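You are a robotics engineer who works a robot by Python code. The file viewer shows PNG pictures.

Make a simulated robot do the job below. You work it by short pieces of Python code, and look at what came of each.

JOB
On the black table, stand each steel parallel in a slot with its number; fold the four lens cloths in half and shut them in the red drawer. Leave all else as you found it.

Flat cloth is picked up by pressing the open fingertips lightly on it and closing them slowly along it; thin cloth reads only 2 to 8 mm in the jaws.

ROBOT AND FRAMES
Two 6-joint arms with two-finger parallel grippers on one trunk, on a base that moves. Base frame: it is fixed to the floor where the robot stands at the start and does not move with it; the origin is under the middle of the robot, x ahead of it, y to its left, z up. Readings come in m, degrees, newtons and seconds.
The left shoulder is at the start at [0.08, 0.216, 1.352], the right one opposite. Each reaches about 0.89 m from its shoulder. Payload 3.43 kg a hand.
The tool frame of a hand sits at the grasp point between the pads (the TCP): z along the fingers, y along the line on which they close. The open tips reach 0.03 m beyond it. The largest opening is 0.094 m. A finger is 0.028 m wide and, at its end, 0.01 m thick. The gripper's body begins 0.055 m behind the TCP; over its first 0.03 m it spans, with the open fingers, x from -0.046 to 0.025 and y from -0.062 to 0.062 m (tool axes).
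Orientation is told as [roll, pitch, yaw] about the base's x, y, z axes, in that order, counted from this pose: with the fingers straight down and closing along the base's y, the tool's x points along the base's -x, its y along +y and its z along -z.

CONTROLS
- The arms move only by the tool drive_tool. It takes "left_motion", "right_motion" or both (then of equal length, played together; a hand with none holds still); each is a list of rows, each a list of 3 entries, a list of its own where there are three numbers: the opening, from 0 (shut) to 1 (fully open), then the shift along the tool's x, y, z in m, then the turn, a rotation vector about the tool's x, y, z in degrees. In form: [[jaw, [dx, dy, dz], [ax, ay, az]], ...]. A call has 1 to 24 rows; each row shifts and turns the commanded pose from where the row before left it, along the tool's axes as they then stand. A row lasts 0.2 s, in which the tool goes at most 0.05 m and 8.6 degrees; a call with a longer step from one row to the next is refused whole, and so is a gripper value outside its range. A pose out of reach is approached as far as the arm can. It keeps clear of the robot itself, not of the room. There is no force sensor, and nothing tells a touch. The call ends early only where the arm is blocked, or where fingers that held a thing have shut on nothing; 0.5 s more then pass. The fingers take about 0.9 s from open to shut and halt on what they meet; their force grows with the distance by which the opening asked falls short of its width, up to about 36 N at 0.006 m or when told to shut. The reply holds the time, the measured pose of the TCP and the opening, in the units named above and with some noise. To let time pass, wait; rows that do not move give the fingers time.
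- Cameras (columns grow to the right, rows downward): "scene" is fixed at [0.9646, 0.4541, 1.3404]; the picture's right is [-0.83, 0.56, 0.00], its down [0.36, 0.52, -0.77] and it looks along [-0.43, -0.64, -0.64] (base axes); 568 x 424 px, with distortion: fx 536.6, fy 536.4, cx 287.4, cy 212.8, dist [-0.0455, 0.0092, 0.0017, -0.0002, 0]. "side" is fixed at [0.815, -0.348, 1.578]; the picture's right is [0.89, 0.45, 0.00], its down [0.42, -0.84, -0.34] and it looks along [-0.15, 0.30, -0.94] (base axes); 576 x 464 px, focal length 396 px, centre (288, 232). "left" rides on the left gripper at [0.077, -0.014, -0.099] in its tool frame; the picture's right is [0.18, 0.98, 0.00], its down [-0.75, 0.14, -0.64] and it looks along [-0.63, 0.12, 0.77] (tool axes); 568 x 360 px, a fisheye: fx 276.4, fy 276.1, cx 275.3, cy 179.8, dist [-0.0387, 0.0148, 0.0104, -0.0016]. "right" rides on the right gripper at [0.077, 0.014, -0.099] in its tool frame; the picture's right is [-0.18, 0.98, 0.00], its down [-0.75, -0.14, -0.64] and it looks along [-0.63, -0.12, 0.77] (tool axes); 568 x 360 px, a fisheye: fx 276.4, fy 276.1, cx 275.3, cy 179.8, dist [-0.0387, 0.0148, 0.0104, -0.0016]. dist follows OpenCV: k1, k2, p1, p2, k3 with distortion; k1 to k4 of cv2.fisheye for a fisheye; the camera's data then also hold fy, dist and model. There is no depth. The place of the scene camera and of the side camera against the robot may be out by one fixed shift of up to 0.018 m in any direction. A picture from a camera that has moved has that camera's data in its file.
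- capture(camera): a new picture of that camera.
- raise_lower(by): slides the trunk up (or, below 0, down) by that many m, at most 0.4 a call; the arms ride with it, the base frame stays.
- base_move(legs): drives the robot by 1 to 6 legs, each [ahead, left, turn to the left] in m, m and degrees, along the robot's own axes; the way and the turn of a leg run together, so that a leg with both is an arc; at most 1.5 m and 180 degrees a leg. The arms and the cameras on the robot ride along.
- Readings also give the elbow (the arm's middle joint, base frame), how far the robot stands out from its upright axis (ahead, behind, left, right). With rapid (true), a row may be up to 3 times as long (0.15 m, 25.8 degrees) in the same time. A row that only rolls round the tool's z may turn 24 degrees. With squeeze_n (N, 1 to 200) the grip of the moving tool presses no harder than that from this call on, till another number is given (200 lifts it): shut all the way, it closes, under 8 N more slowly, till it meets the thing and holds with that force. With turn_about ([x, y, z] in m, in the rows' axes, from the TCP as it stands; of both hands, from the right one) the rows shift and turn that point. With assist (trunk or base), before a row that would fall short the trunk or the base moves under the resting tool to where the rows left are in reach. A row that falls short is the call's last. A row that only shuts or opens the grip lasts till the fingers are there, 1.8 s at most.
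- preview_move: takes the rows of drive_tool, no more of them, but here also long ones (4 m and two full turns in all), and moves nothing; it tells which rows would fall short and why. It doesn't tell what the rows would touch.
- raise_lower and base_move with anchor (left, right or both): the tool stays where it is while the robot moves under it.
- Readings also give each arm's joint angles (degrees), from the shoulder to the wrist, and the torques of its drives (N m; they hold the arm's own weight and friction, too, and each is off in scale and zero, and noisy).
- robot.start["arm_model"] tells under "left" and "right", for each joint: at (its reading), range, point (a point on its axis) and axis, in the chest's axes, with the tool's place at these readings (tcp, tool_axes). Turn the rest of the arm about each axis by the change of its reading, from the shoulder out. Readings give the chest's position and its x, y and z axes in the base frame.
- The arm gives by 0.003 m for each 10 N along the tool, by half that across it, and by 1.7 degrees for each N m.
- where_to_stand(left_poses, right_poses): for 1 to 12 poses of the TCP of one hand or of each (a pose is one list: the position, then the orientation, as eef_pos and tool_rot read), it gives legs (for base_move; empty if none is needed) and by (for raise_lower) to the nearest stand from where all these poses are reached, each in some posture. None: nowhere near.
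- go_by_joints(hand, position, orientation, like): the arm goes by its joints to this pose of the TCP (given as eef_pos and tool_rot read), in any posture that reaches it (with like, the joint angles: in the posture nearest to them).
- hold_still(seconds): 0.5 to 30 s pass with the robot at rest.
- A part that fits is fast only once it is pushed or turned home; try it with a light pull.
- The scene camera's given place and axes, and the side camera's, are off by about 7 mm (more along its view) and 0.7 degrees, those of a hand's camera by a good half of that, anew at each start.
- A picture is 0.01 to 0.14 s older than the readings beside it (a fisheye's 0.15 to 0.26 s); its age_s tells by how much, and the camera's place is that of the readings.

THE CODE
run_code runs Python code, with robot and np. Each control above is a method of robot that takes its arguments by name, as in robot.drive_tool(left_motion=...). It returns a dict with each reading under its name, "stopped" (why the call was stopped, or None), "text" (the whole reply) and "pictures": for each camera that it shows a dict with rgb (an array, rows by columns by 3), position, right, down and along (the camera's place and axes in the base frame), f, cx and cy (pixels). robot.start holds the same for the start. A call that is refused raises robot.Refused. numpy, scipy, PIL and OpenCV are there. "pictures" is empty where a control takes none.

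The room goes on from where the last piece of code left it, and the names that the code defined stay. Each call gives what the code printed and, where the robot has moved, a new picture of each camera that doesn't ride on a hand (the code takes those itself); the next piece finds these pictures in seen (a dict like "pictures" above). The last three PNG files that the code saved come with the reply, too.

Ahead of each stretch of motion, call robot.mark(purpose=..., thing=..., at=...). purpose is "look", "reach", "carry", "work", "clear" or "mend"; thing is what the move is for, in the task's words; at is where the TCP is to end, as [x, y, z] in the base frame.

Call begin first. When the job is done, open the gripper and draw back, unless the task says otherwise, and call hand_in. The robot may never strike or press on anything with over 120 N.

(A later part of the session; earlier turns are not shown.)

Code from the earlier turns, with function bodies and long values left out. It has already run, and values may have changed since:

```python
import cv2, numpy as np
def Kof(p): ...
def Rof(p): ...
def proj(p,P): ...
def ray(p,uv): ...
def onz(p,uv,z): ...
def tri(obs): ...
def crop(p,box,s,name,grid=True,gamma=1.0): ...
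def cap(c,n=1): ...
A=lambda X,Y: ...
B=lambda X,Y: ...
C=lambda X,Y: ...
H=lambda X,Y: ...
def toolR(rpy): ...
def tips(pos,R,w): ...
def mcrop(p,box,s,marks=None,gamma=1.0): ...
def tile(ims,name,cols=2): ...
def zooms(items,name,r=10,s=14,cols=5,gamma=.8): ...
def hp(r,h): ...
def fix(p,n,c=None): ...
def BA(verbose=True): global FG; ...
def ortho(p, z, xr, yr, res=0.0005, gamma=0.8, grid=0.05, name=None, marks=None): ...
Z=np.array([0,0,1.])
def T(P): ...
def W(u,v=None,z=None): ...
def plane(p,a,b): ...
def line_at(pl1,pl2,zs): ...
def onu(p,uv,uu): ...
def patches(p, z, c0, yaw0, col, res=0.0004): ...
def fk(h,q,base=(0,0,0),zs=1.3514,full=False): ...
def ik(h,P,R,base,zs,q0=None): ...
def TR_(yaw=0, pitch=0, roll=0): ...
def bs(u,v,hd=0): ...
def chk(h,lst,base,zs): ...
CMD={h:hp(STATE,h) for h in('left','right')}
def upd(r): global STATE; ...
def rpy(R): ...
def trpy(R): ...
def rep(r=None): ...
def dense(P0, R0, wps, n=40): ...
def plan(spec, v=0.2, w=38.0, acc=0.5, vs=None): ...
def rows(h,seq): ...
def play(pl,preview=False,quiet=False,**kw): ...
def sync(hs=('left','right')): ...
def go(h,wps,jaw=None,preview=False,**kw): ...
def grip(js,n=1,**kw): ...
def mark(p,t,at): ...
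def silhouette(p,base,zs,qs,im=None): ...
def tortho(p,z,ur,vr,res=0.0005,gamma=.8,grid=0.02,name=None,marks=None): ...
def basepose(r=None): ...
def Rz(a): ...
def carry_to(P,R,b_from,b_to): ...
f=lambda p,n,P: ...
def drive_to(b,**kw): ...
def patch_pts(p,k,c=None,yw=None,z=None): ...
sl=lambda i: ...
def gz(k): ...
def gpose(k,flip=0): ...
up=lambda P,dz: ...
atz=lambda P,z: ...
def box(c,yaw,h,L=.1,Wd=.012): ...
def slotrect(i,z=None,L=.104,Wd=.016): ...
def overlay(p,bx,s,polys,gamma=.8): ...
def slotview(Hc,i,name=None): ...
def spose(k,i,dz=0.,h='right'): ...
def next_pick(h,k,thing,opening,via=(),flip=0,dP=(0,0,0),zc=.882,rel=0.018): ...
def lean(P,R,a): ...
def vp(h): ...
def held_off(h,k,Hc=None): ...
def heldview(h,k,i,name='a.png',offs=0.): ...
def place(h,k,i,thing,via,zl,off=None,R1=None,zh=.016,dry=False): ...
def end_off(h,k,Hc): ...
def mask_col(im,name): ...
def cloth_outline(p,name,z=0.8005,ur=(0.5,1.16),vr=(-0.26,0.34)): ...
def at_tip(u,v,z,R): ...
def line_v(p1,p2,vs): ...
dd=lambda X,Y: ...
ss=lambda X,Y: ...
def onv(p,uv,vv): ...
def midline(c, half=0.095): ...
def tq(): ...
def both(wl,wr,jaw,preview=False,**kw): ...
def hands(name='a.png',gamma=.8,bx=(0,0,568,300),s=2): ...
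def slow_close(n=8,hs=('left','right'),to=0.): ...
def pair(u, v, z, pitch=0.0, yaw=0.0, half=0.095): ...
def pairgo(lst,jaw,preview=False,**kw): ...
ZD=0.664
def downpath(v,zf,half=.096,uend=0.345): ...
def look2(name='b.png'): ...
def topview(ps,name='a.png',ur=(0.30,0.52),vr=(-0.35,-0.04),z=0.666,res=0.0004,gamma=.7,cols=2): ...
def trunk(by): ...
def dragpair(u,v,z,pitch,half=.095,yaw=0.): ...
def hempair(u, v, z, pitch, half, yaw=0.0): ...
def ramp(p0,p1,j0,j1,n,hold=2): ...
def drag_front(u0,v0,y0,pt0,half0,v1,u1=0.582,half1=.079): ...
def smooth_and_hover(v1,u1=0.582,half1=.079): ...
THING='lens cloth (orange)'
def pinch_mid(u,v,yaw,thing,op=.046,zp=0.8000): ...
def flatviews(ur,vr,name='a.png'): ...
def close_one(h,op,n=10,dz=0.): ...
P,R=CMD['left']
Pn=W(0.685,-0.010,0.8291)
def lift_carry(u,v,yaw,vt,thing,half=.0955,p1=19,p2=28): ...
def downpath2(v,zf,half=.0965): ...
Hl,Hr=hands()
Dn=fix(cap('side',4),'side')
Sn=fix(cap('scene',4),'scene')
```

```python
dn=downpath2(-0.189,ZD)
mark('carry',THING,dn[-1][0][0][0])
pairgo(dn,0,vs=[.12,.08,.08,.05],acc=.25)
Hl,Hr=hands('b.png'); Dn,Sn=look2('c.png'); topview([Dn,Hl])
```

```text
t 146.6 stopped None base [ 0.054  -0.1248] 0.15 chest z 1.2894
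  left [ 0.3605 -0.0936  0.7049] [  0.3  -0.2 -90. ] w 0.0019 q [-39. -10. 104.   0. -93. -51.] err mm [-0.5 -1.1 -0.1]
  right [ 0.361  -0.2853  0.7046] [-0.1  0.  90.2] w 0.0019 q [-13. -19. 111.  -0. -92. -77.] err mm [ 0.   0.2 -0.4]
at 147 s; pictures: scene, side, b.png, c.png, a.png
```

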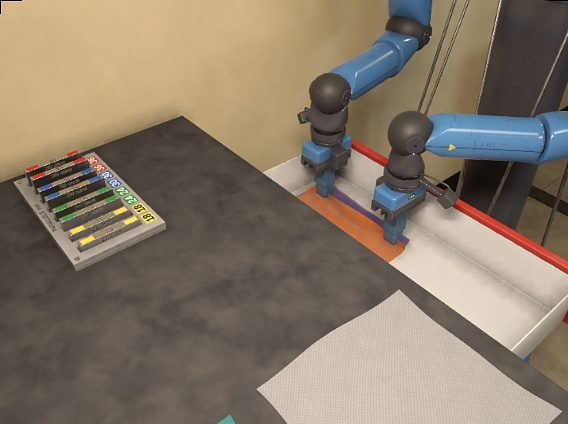

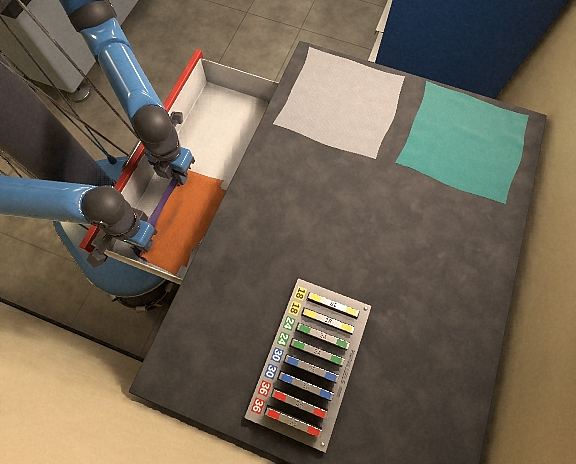

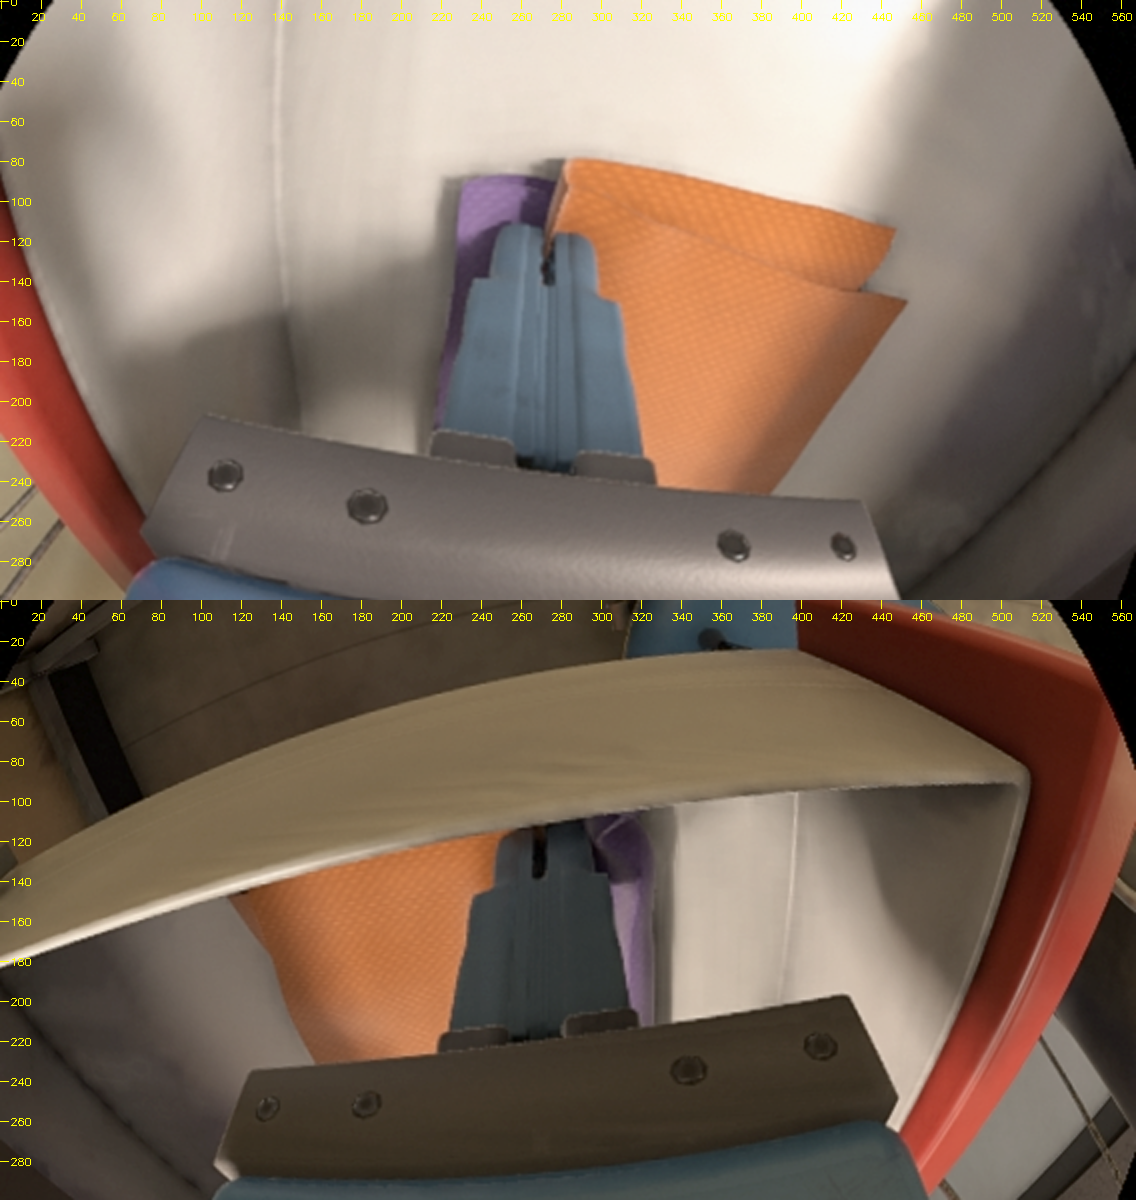

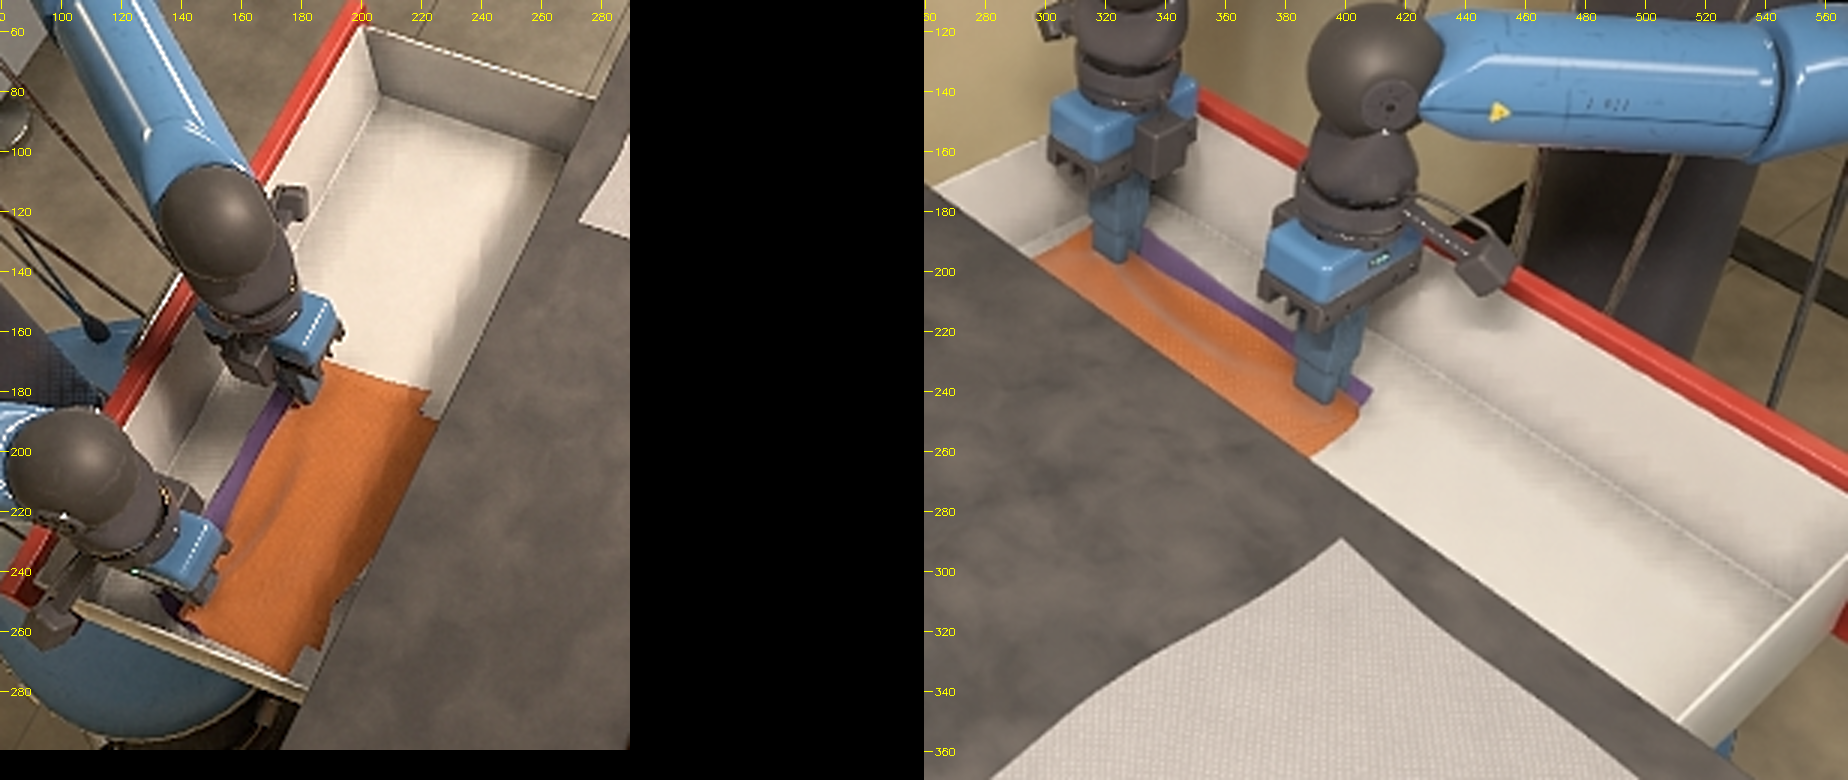

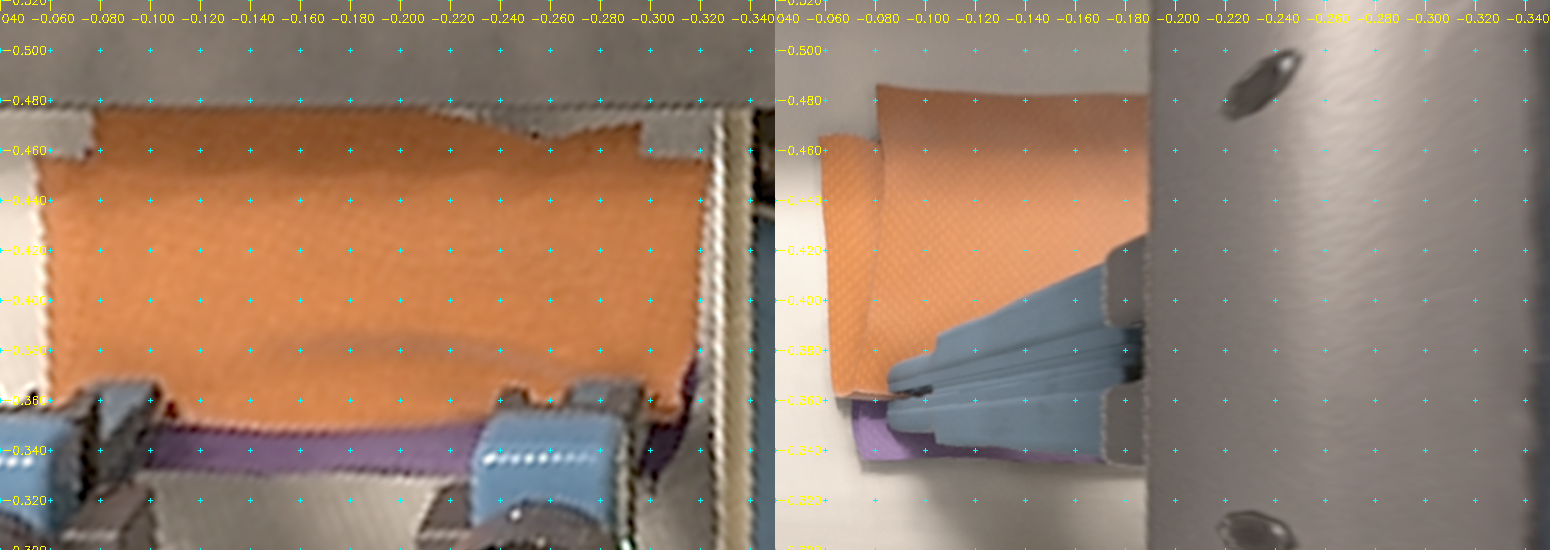

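```python
Dn=fix(cap('side',5),'side')
cw,a=cloth_outline(Dn,'white',ur=(0.53,0.84),vr=(0.03,0.335)); print(a,midline(cw))
ct,a=cloth_outline(Dn,'teal',ur=(0.82,1.15),vr=(0.03,0.325)); 
for v in(0.095,0.11,0.125,0.19,0.26,0.28,0.295):
    b=ct[np.abs(ct[:,1]-v)<.004]; print(v,b[:,0].min(),b[:,0].max())
b=ct[np.abs(ct[:,0]-.875)<.004]; print(b[:,1].min(),b[:,1].max())
def ikp(pr,b,zs): return [(round(float(e),4),np.round(q[[0,3,5]])) for q,e in[ik(h,*p,b,zs) for h,p in zip(('left','right'),pr)]]
for b in(bs(0.05,0.18),bs(0.08,0.18)):
    for pt in(38,42,45): print(pt,ikp(hempair(0.874,0.194,0.80,pt,.08,-2),b,1.2894))
    print('edge',ikp(pair(0.495,.073,.926,28),b,1.2894),'mid',ikp(pair(0.59,.13,.926,23),b,1.2894),'down',ikp(pair(0.345,.073,.672,0),b,1.2894))
```

```text
0.0615005 (array([0.6807, 0.28  ]), array([0.6785, 0.09  ]), np.float64(-0.6807417216053286))
0.095 0.851 1.0979999999999999
0.11 0.853 1.099
0.125 0.855 1.1019999999999999
0.19 0.8579999999999999 1.109
0.26 0.8619999999999999 1.105
0.28 0.861 1.105
0.295 0.859 1.1059999999999999
0.07100000000000001 0.315
38 [(0.0062, array([-11.,  12., -33.])), (0.0083, array([-14.,  12., -34.]))]
42 [(0.0, array([-11.,  17., -31.])), (0.002, array([-15.,  12., -31.]))]
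45 [(0.0, array([-11.,  27., -33.])), (0.0, array([-15.,  22., -33.]))]
edge [(0.0, array([ -42.,  126., -112.])), (0.0, array([  -3.,  141., -109.]))] mid [(0.0, array([ -25.,  114., -111.])), (0.0, array([ -11.,  121., -112.]))] down [(0.0, array([-47., 100., -93.])), (0.0, array([ -4., 113., -91.]))]
38 [(0.0, array([-11.,  40., -48.])), (0.0, array([-15.,  38., -48.]))]
42 [(0.0, array([-12.,  45., -45.])), (0.0, array([-15.,  43., -46.]))]
45 [(0.0, array([-12.,  47., -42.])), (0.0, array([-16.,  45., -43.]))]
edge [(0.0, array([ -45.,  130., -114.])), (0.0, array([  -3.,  146., -109.]))] mid [(0.0, array([ -27.,  120., -113.])), (0.0, array([ -12.,  126., -113.]))] down [(0.0, array([-51., 103., -93.])), (0.0, array([ -4., 116., -89.]))]
at 147 s; pictures: none, as the robot has not moved
```

```python
B4=bs(0.059,0.18); bn=basepose()
wl_,wr_,yw=midline(cw); mw=(wl_+wr_)/2
hov=[carry_to(P,R,B4,bn) for P,R in pair(mw[0],mw[1],0.84,0,yw,.094)]
lst=[(pair(0.363,-0.189,ZD+.055,0,0,.0965),.02),(pair(0.43,-0.175,0.835,10,0,.096),.06),(hov,0)]
r=pairgo(lst,[.024,.024,.052],preview=True); assert 'every row' in r['text']
mark('clear',THING,lst[0][0][0][0]); grip({'left':.024,'right':.024},quiet=True)
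THING='lens cloth (white)'
mark('reach',THING,pair(mw[0],mw[1],0.80,0,yw,.094)[0][0])
pairgo(lst,[.024,.024,.052],vs=[.08,None,None])
drive_to(B4)
Hl,Hr=hands('b.png'); Dn,Sn=look2('c.png'); topview([Dn,Hr])
```

```text
12 rows: every row is in reach
t 150.6 stopped None base [ 0.054  -0.1248] 0.15 chest z 1.2894
  left [ 0.6707 -0.0242  0.8696] [  0.   -0.1 -90.2] w 0.0518 q [ -12.   35.   72.    0. -108.  -78.] err mm [-1.2 -0.1 -0.4]
  right [ 0.67   -0.2113  0.8705] [-0.2  0.3 89.2] w 0.0518 q [ -13.   35.   72.   -0. -108.  -76.] err mm [-0.3  0.8  0.5]
t 153.1 stopped None base [0.0587 0.1804] -0.35 chest z 1.2894
  left [0.6808 0.279  0.8693] [  0.1  -0.1 -90.5] w 0.0518 q [ -12.   35.   72.    0. -107.  -78.] err mm [0. 0. 0.]
  right [0.6788 0.0921 0.87  ] [-0.2  0.4 89.1] w 0.0518 q [ -13.   35.   72.   -0. -107.  -76.] err mm [0. 0. 0.]
chest [0.0599 0.1819 0.    ] -0.10520077139322304
at 153 s; pictures: scene, side, b.png, c.png, a.png
```

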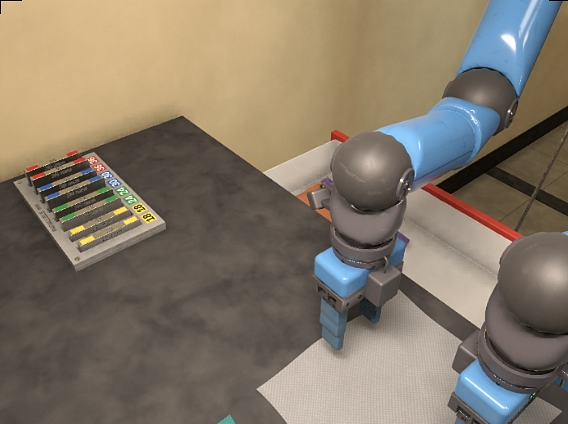

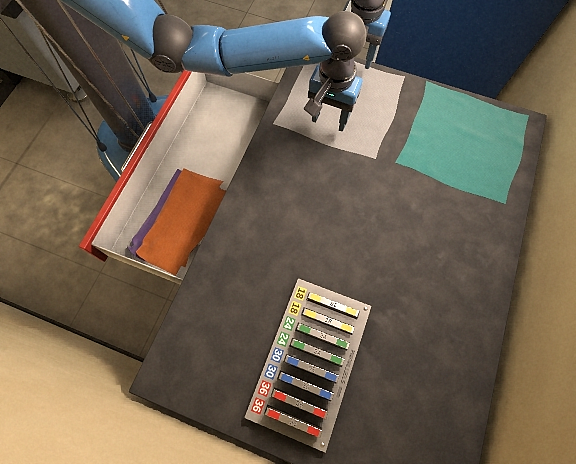

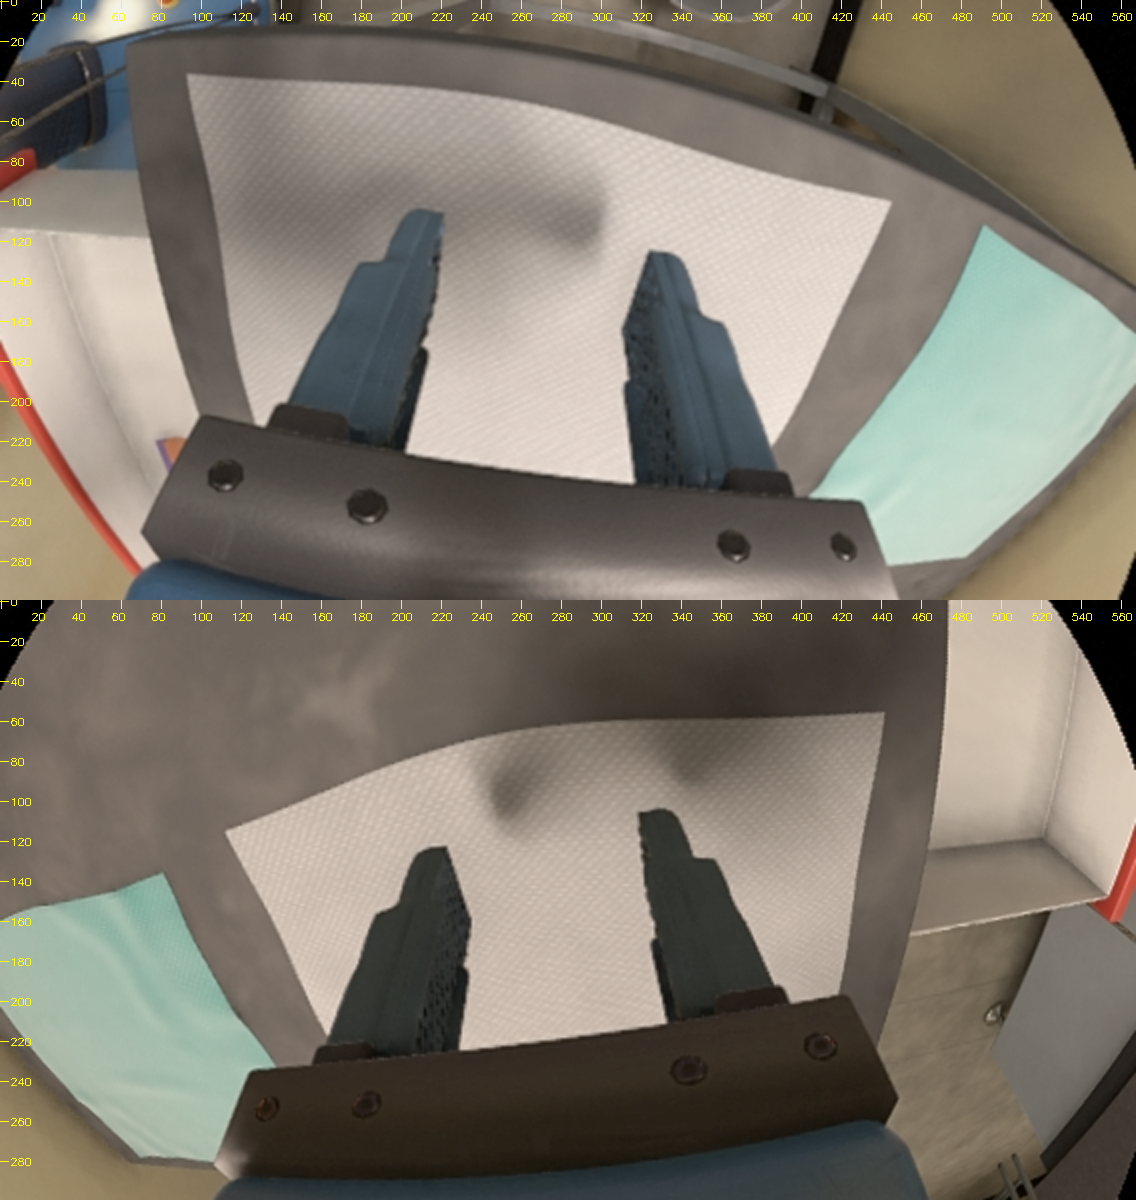

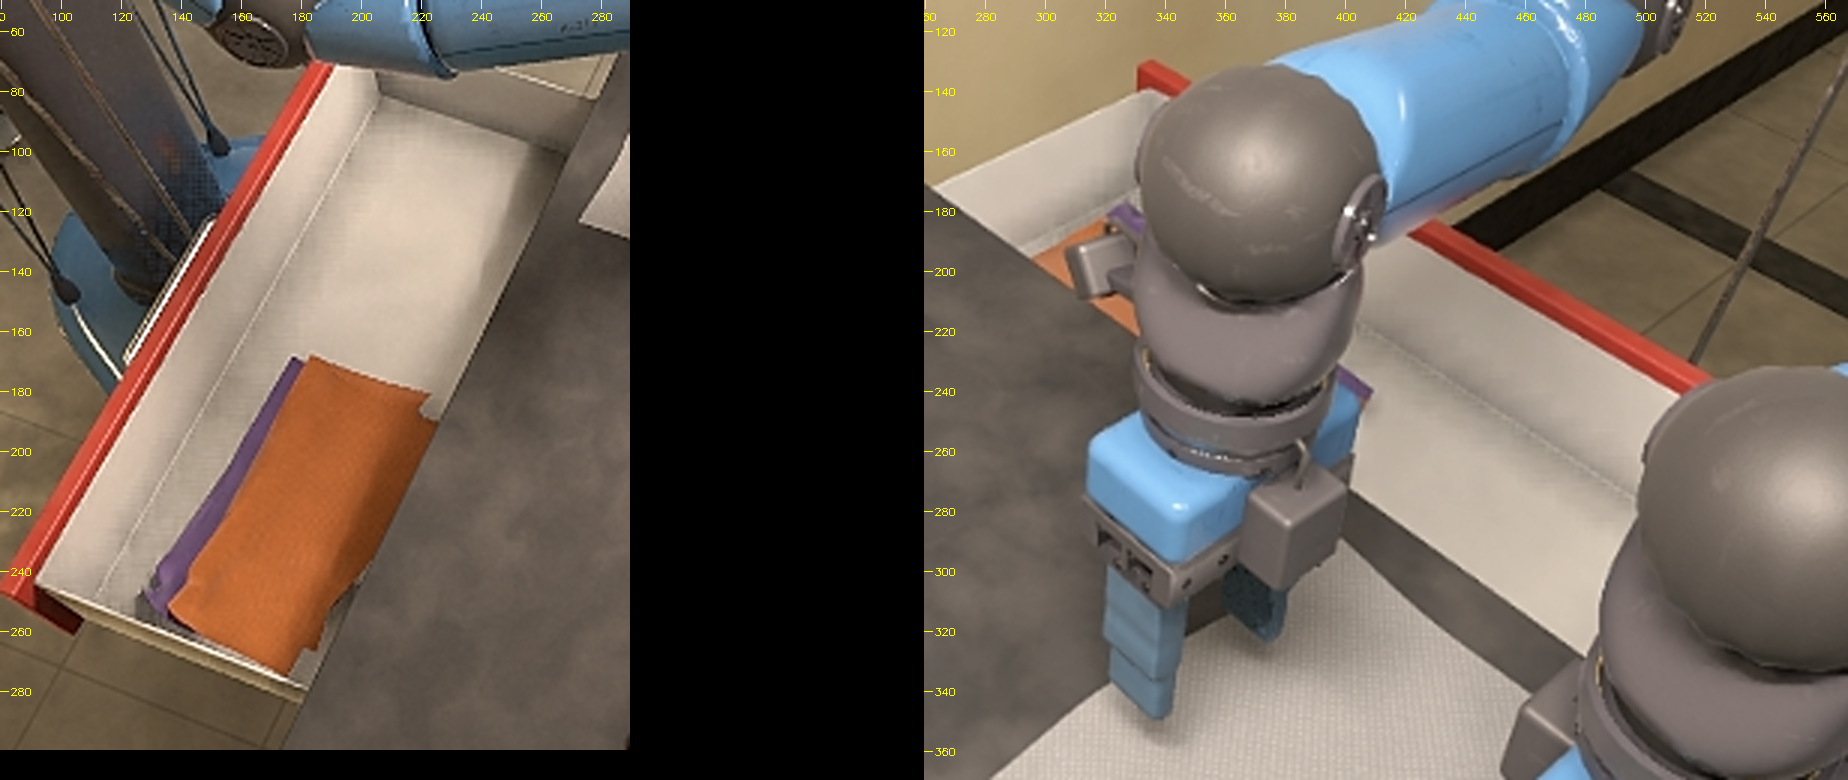

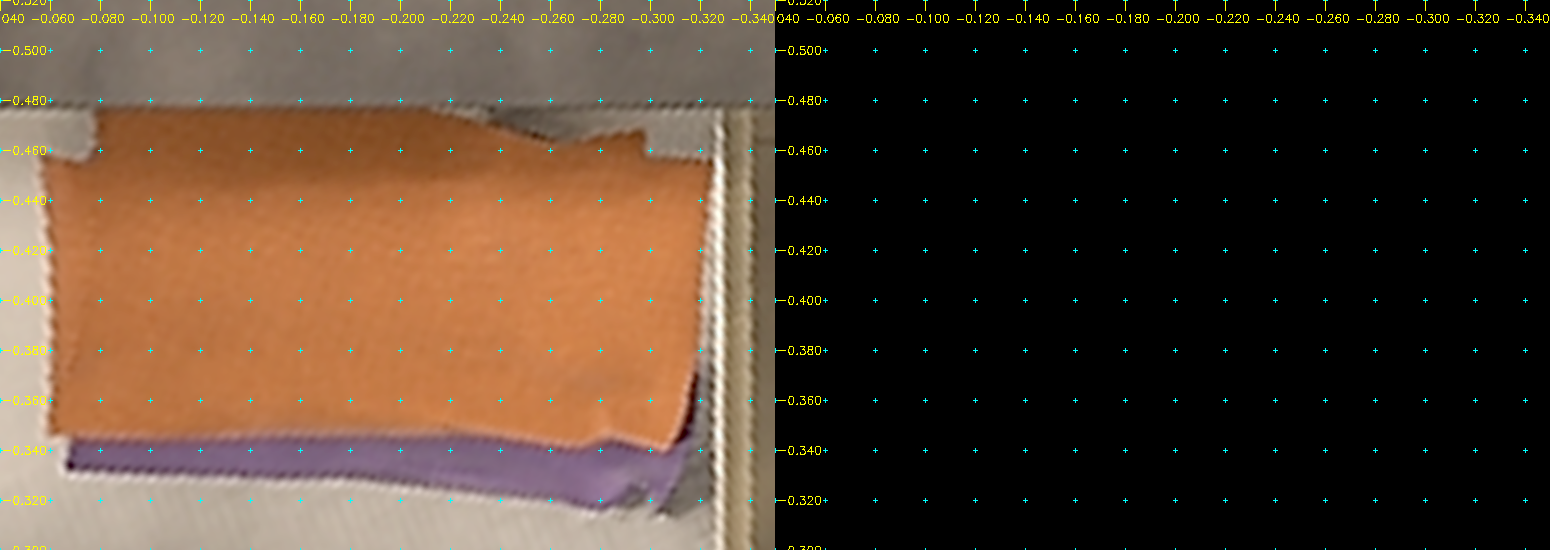

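```python
def pinch_mid(u,v,yaw,thing,op=.052,zp=0.7994):
    pairgo([(pair(u,v,0.812,0,yaw,.095),.004),(pair(u,v,zp,0,yaw,.095),0)],op,vs=[.1,.025]); print(tq())
    mark('work',thing,pair(u,v,zp,0,yaw,.095)[0][0])
    play(ramp(pair(u,v,zp,0,yaw,.095),pair(u,v,zp-.0002,0,yaw,.095),op,0,8))
pinch_mid(mw[0],mw[1],yw,THING)
Dn,Sn,Hl,Hr=flatviews((0.52,0.84),(0.02,0.35))
```

```text
t 154.5 stopped None base [0.0586 0.1802] -0.35 chest z 1.2896
  left [0.6806 0.2789 0.8311] [  0.1  -0.  -90.6] w 0.0518 q [ -12.   34.   67.    0. -101.  -78.] err mm [-0.2 -1.1  1.7]
  right [0.6783 0.0887 0.8313] [-0.1 -0.1 89.4] w 0.0518 q [ -13.   34.   67.    0. -101.  -76.] err mm [-0.2 -1.3  1.9]
{'left': array([16.36,  6.39]), 'right': array([23.5 ,  5.39])}
t 159.3 stopped None base [0.0586 0.1802] -0.35 chest z 1.2894
  left [0.6797 0.2789 0.8311] [  0.    0.  -90.6] w 0.0 q [ -12.   34.   67.    0. -101.  -78.] err mm [-1.1 -1.1  1.9]
  right [0.6776 0.089  0.8313] [ 0.   0.1 89.4] w 0.0018 q [ -13.   34.   67.   -0. -101.  -76.] err mm [-0.9 -1.   2.1]
at 159 s; pictures: scene, side, b.png, a.png
```

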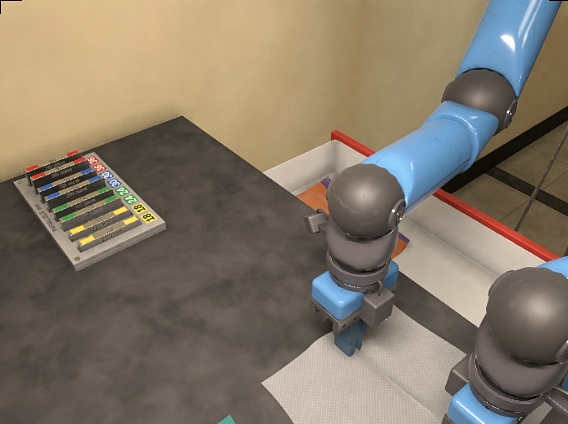

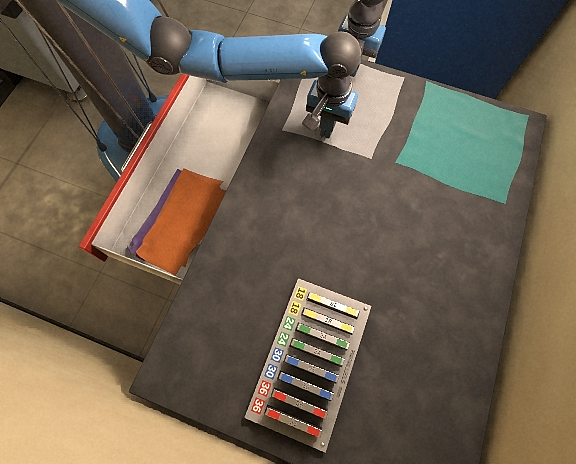

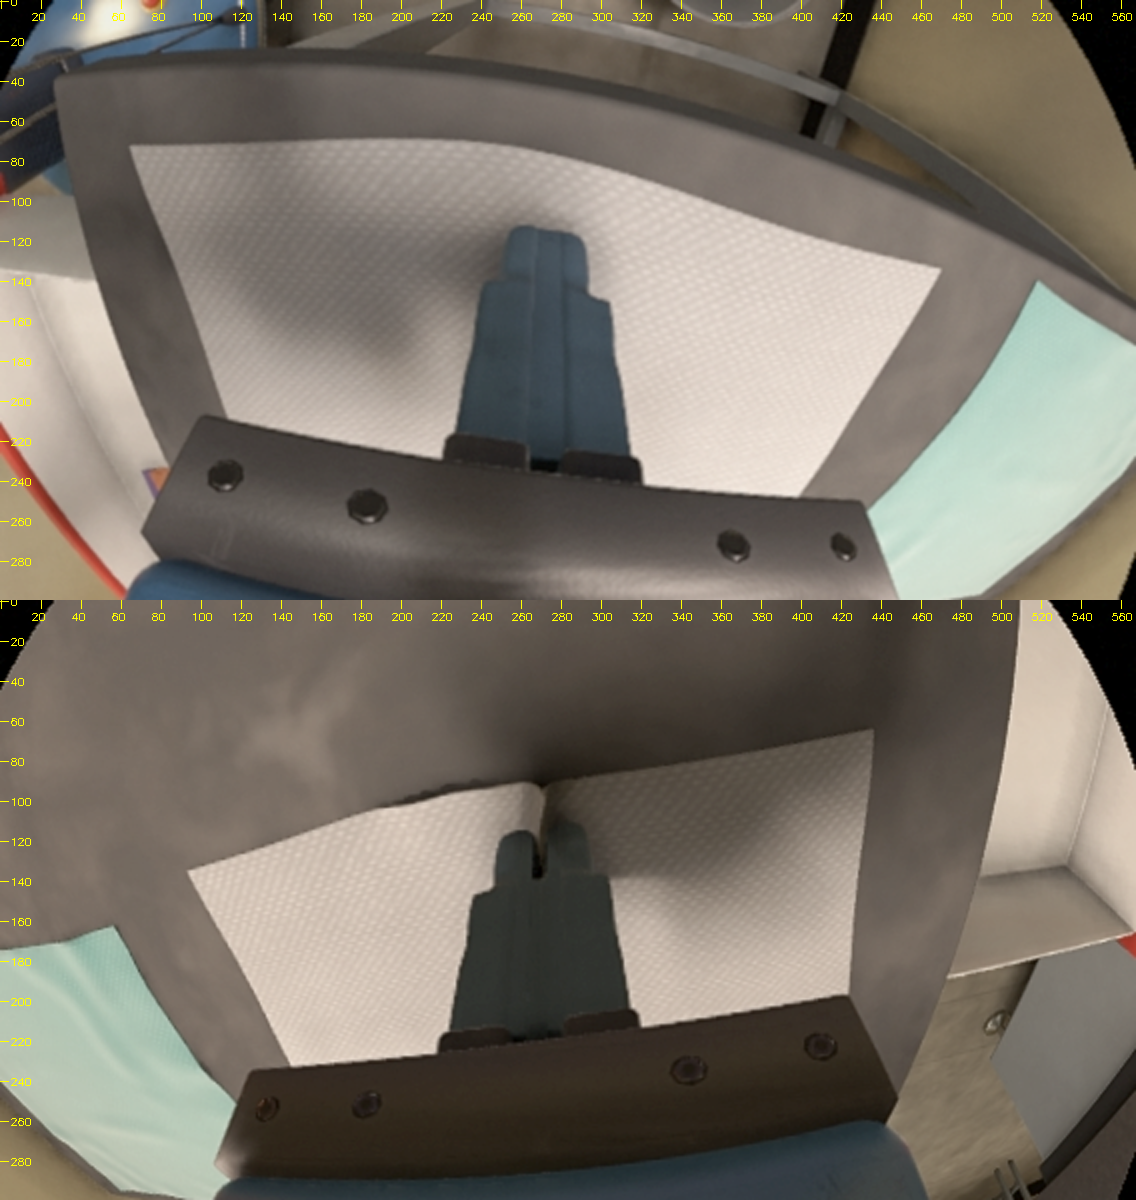

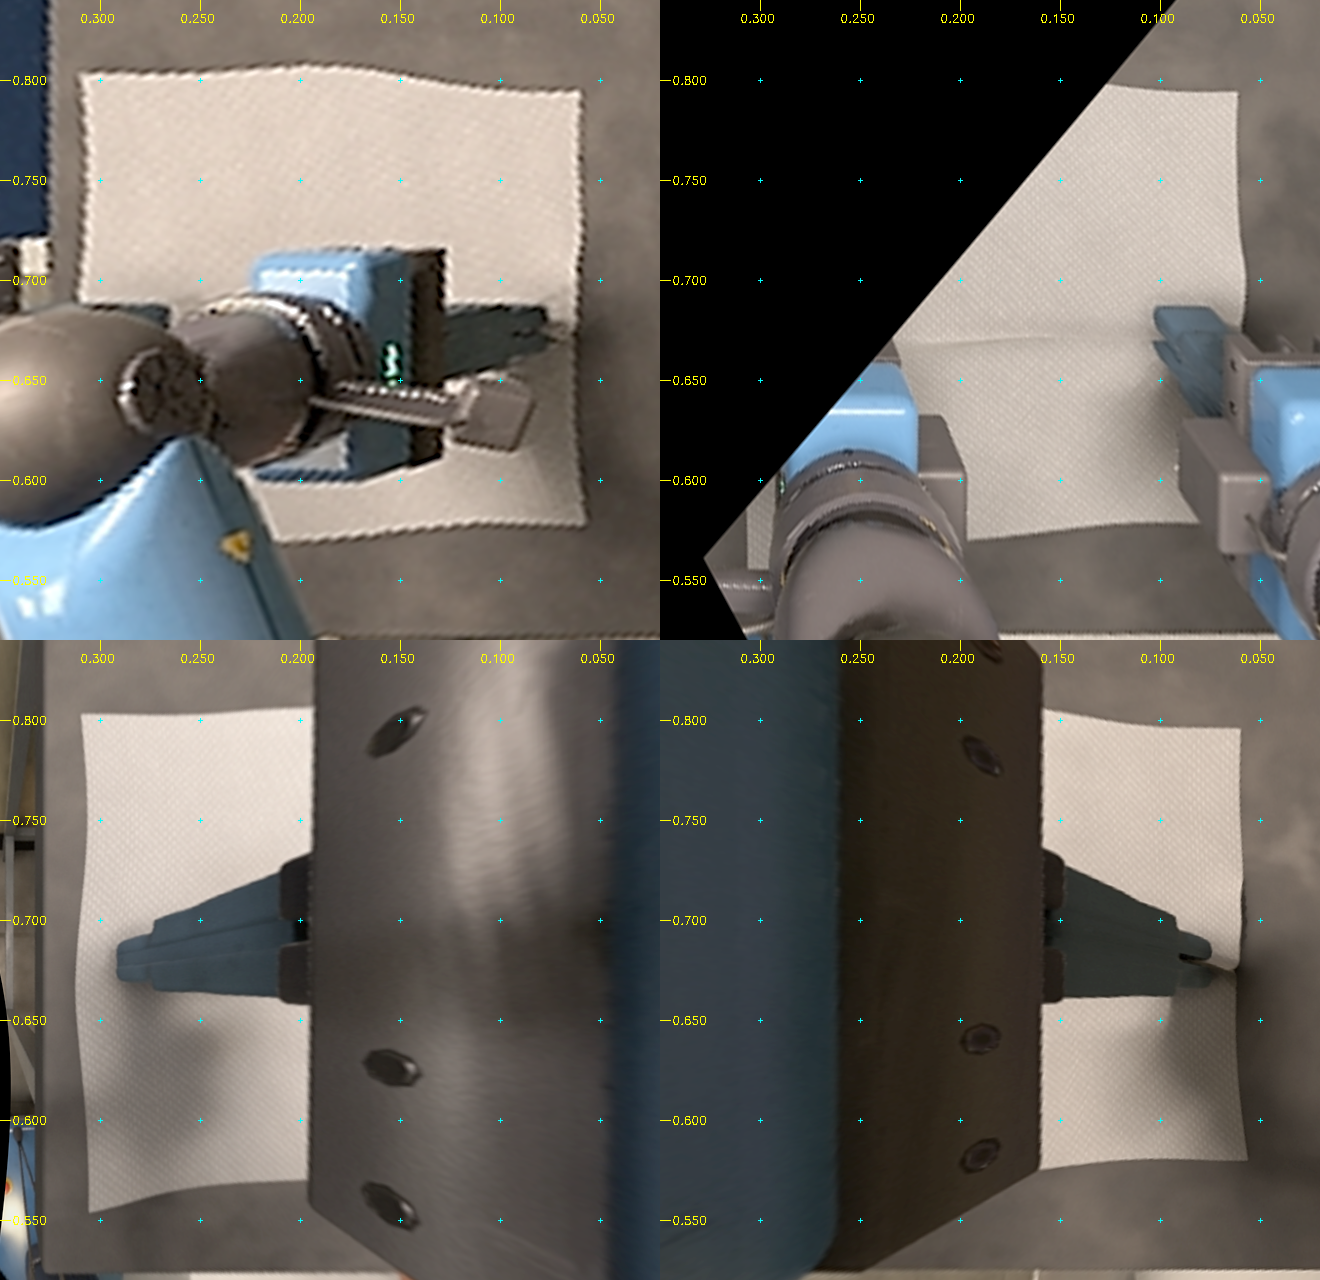

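```python
def repinch(h,u,v,op=.06,z=0.8291):
    P,R=CMD[h]; Pn=W(u,v,z); mark('mend',THING,Pn)
    play({h:[(up(P,.005),R,0),(up(P,.009),R,.03),(up(Pn,.011),R,op),(up(Pn,.010),R,op),(up(Pn,.007),R,op),(up(Pn,.003),R,op),(Pn,R,op)]},quiet=True); print(tq())
    close_one(h,op,8)
repinch('left',0.677,0.279)
Dn,Sn,Hl,Hr=flatviews((0.52,0.84),(0.02,0.35))
```

```text
{'left': array([16.32,  6.07]), 'right': array([23.84,  6.09])}
t 166.2 stopped None base [0.0587 0.1802] -0.35 chest z 1.2894
  left [0.676  0.2779 0.8311] [  0.1   0.2 -90.6] w 0.0018 q [ -12.   34.   68.   -0. -102.  -78.] err mm [-1.  -1.1  2. ]
  right [0.6776 0.089  0.8313] [ 0.   0.1 89.4] w 0.0018 q [ -13.   34.   67.   -0. -101.  -76.] err mm [-0.9 -1.   2.1]
at 166 s; pictures: scene, side, b.png, a.png
```

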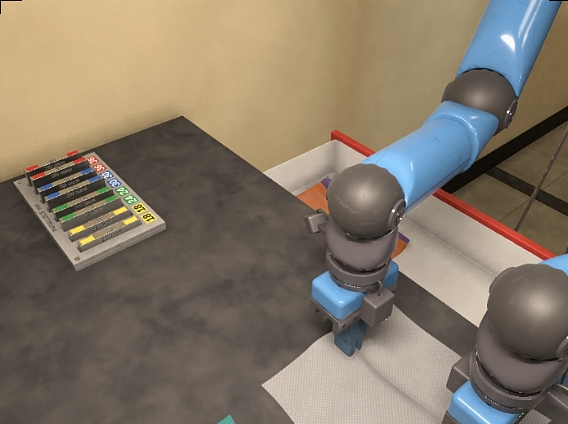

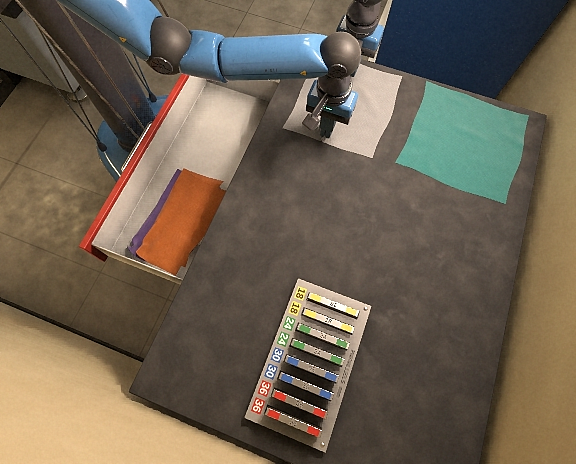

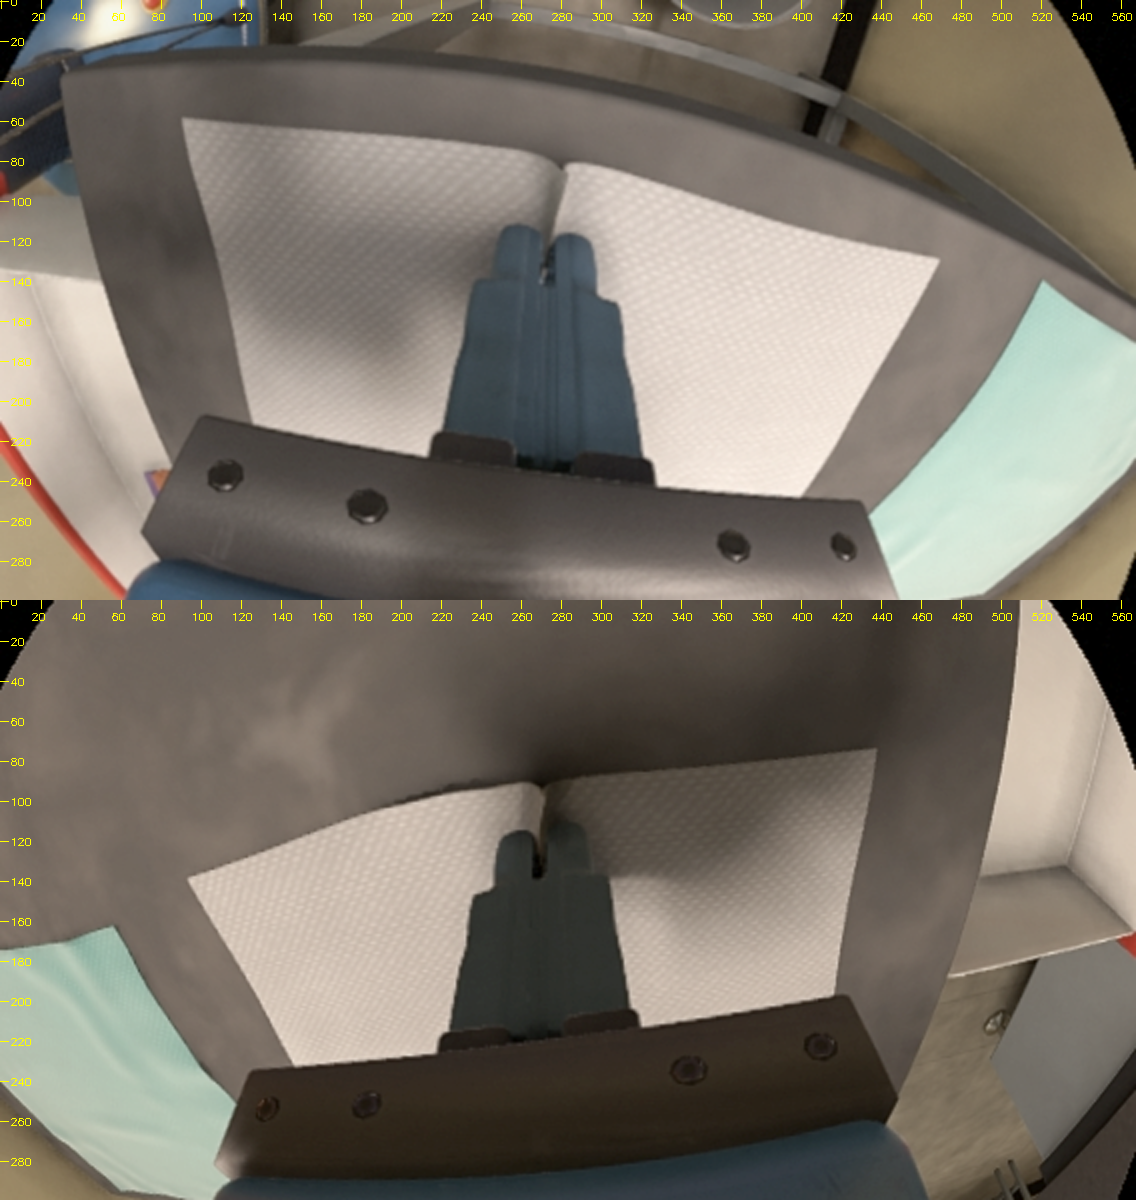

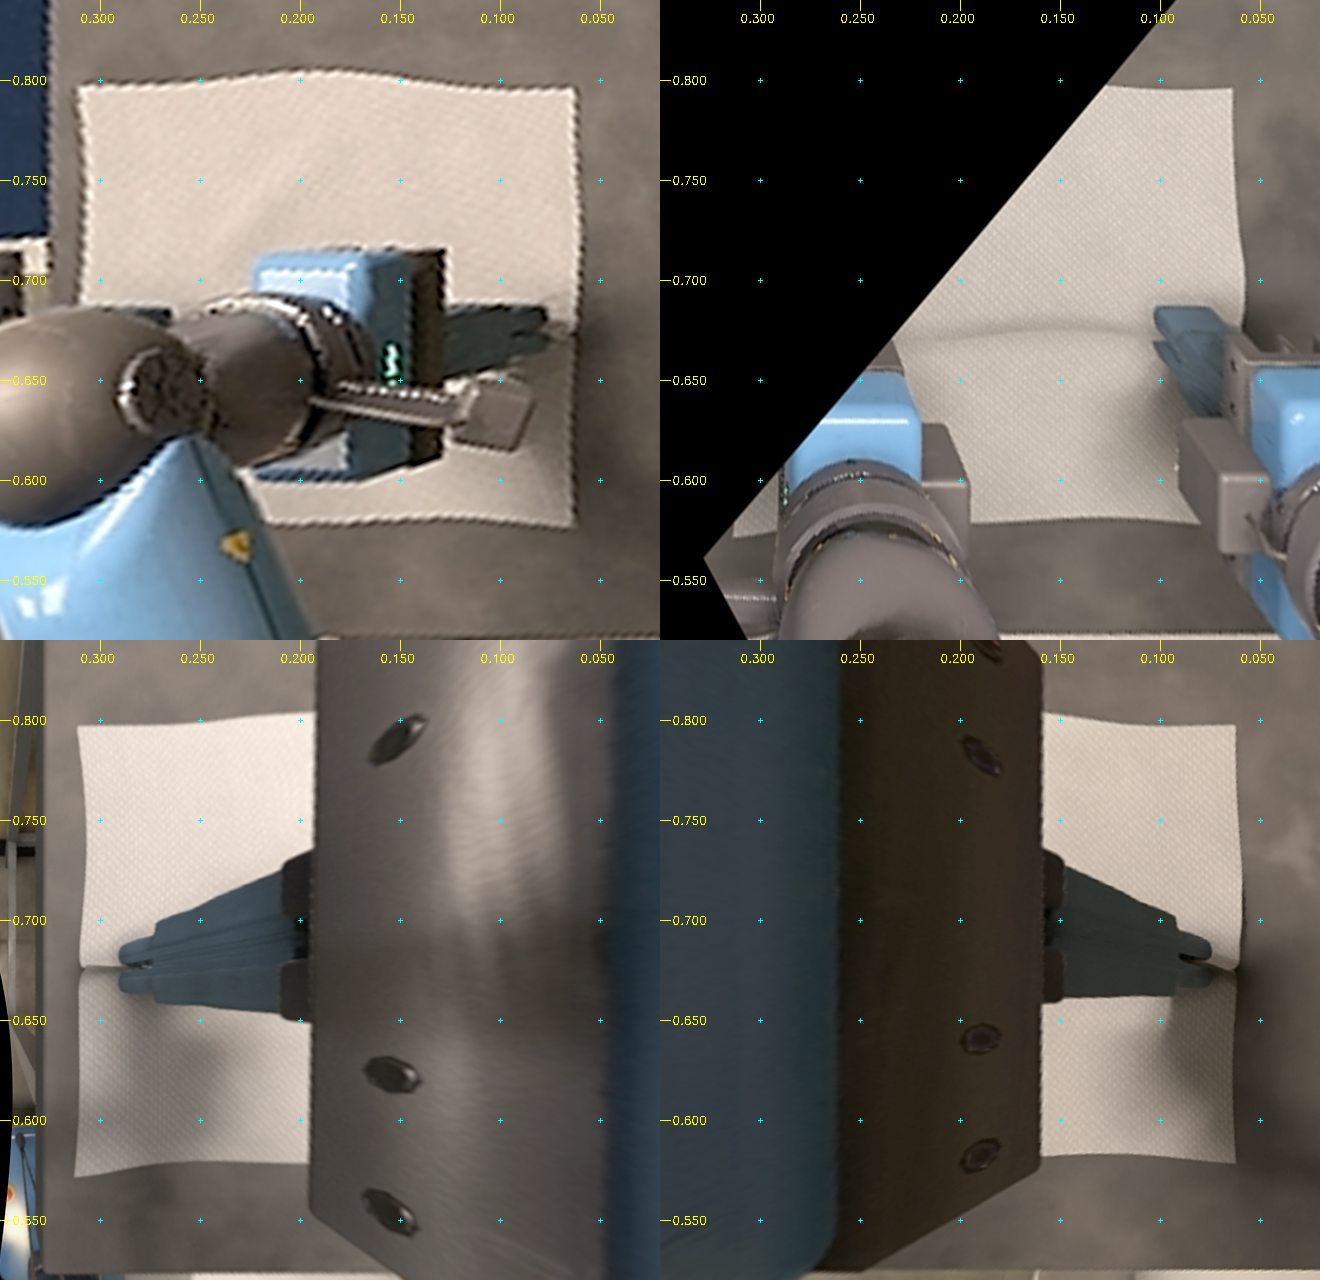

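```python
VL=0.078
def lift_and_lay(u,v,yaw,dn,thing,half=.095,p1=19,p2=28,vt=VL,stop=False):
    lst=[(pair(u,v,0.87,6,yaw,half),.03),(pair(u-.008,v,0.93,p1,yaw,half),.02),(pair(0.492,vt,0.928,p2,0,half+.001),.02)]
    r=pairgo(lst+dn,0,preview=True); assert 'every row' in r['text']
    mark('work',thing,lst[-1][0][0][0])
    pairgo(lst,0,vs=[.08,.08,.12],acc=.25)
    if stop: return
    mark('carry',thing,dn[-1][0][0][0])
    pairgo(dn,0,vs=[.12,.08,.08,.05],acc=.25)
dn=downpath(VL,ZD)
lift_and_lay(0.6778,0.1845,0.4,dn,THING)
Hl,Hr=hands('b.png'); Dn,Sn=look2('c.png'); topview([Dn,Hr],vr=(-0.08,0.23))
```

```text
18 rows: every row is in reach
t 170.4 stopped None base [0.0586 0.1802] -0.35 chest z 1.2894
  left [0.4775 0.1728 0.9552] [ 27.8   0.  -90.1] w 0.0018 q [ -42.    7.  129.  -20. -113.  -59.] err mm [-0.4 -1.2  0.7]
  right [ 0.4773 -0.0188  0.9552] [-27.7  -0.1  90. ] w 0.0018 q [  -4.   -5.  143.   -2. -110.  -87.] err mm [-0.7 -0.8  0.7]
t 174.8 stopped None base [0.0587 0.1802] -0.35 chest z 1.2894
  left [0.3444 0.1726 0.7029] [  0.1  -0.2 -90. ] w 0.0018 q [-47.  -8. 102.   0. -93. -42.] err mm [-0.6 -1.4  0.9]
  right [ 0.3442 -0.0188  0.7017] [-0.1 -0.1 90.2] w 0.0018 q [ -5. -24. 114.   0. -90. -86.] err mm [-0.8 -0.8 -0.3]
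at 175 s; pictures: scene, side, b.png, c.png, a.png
```

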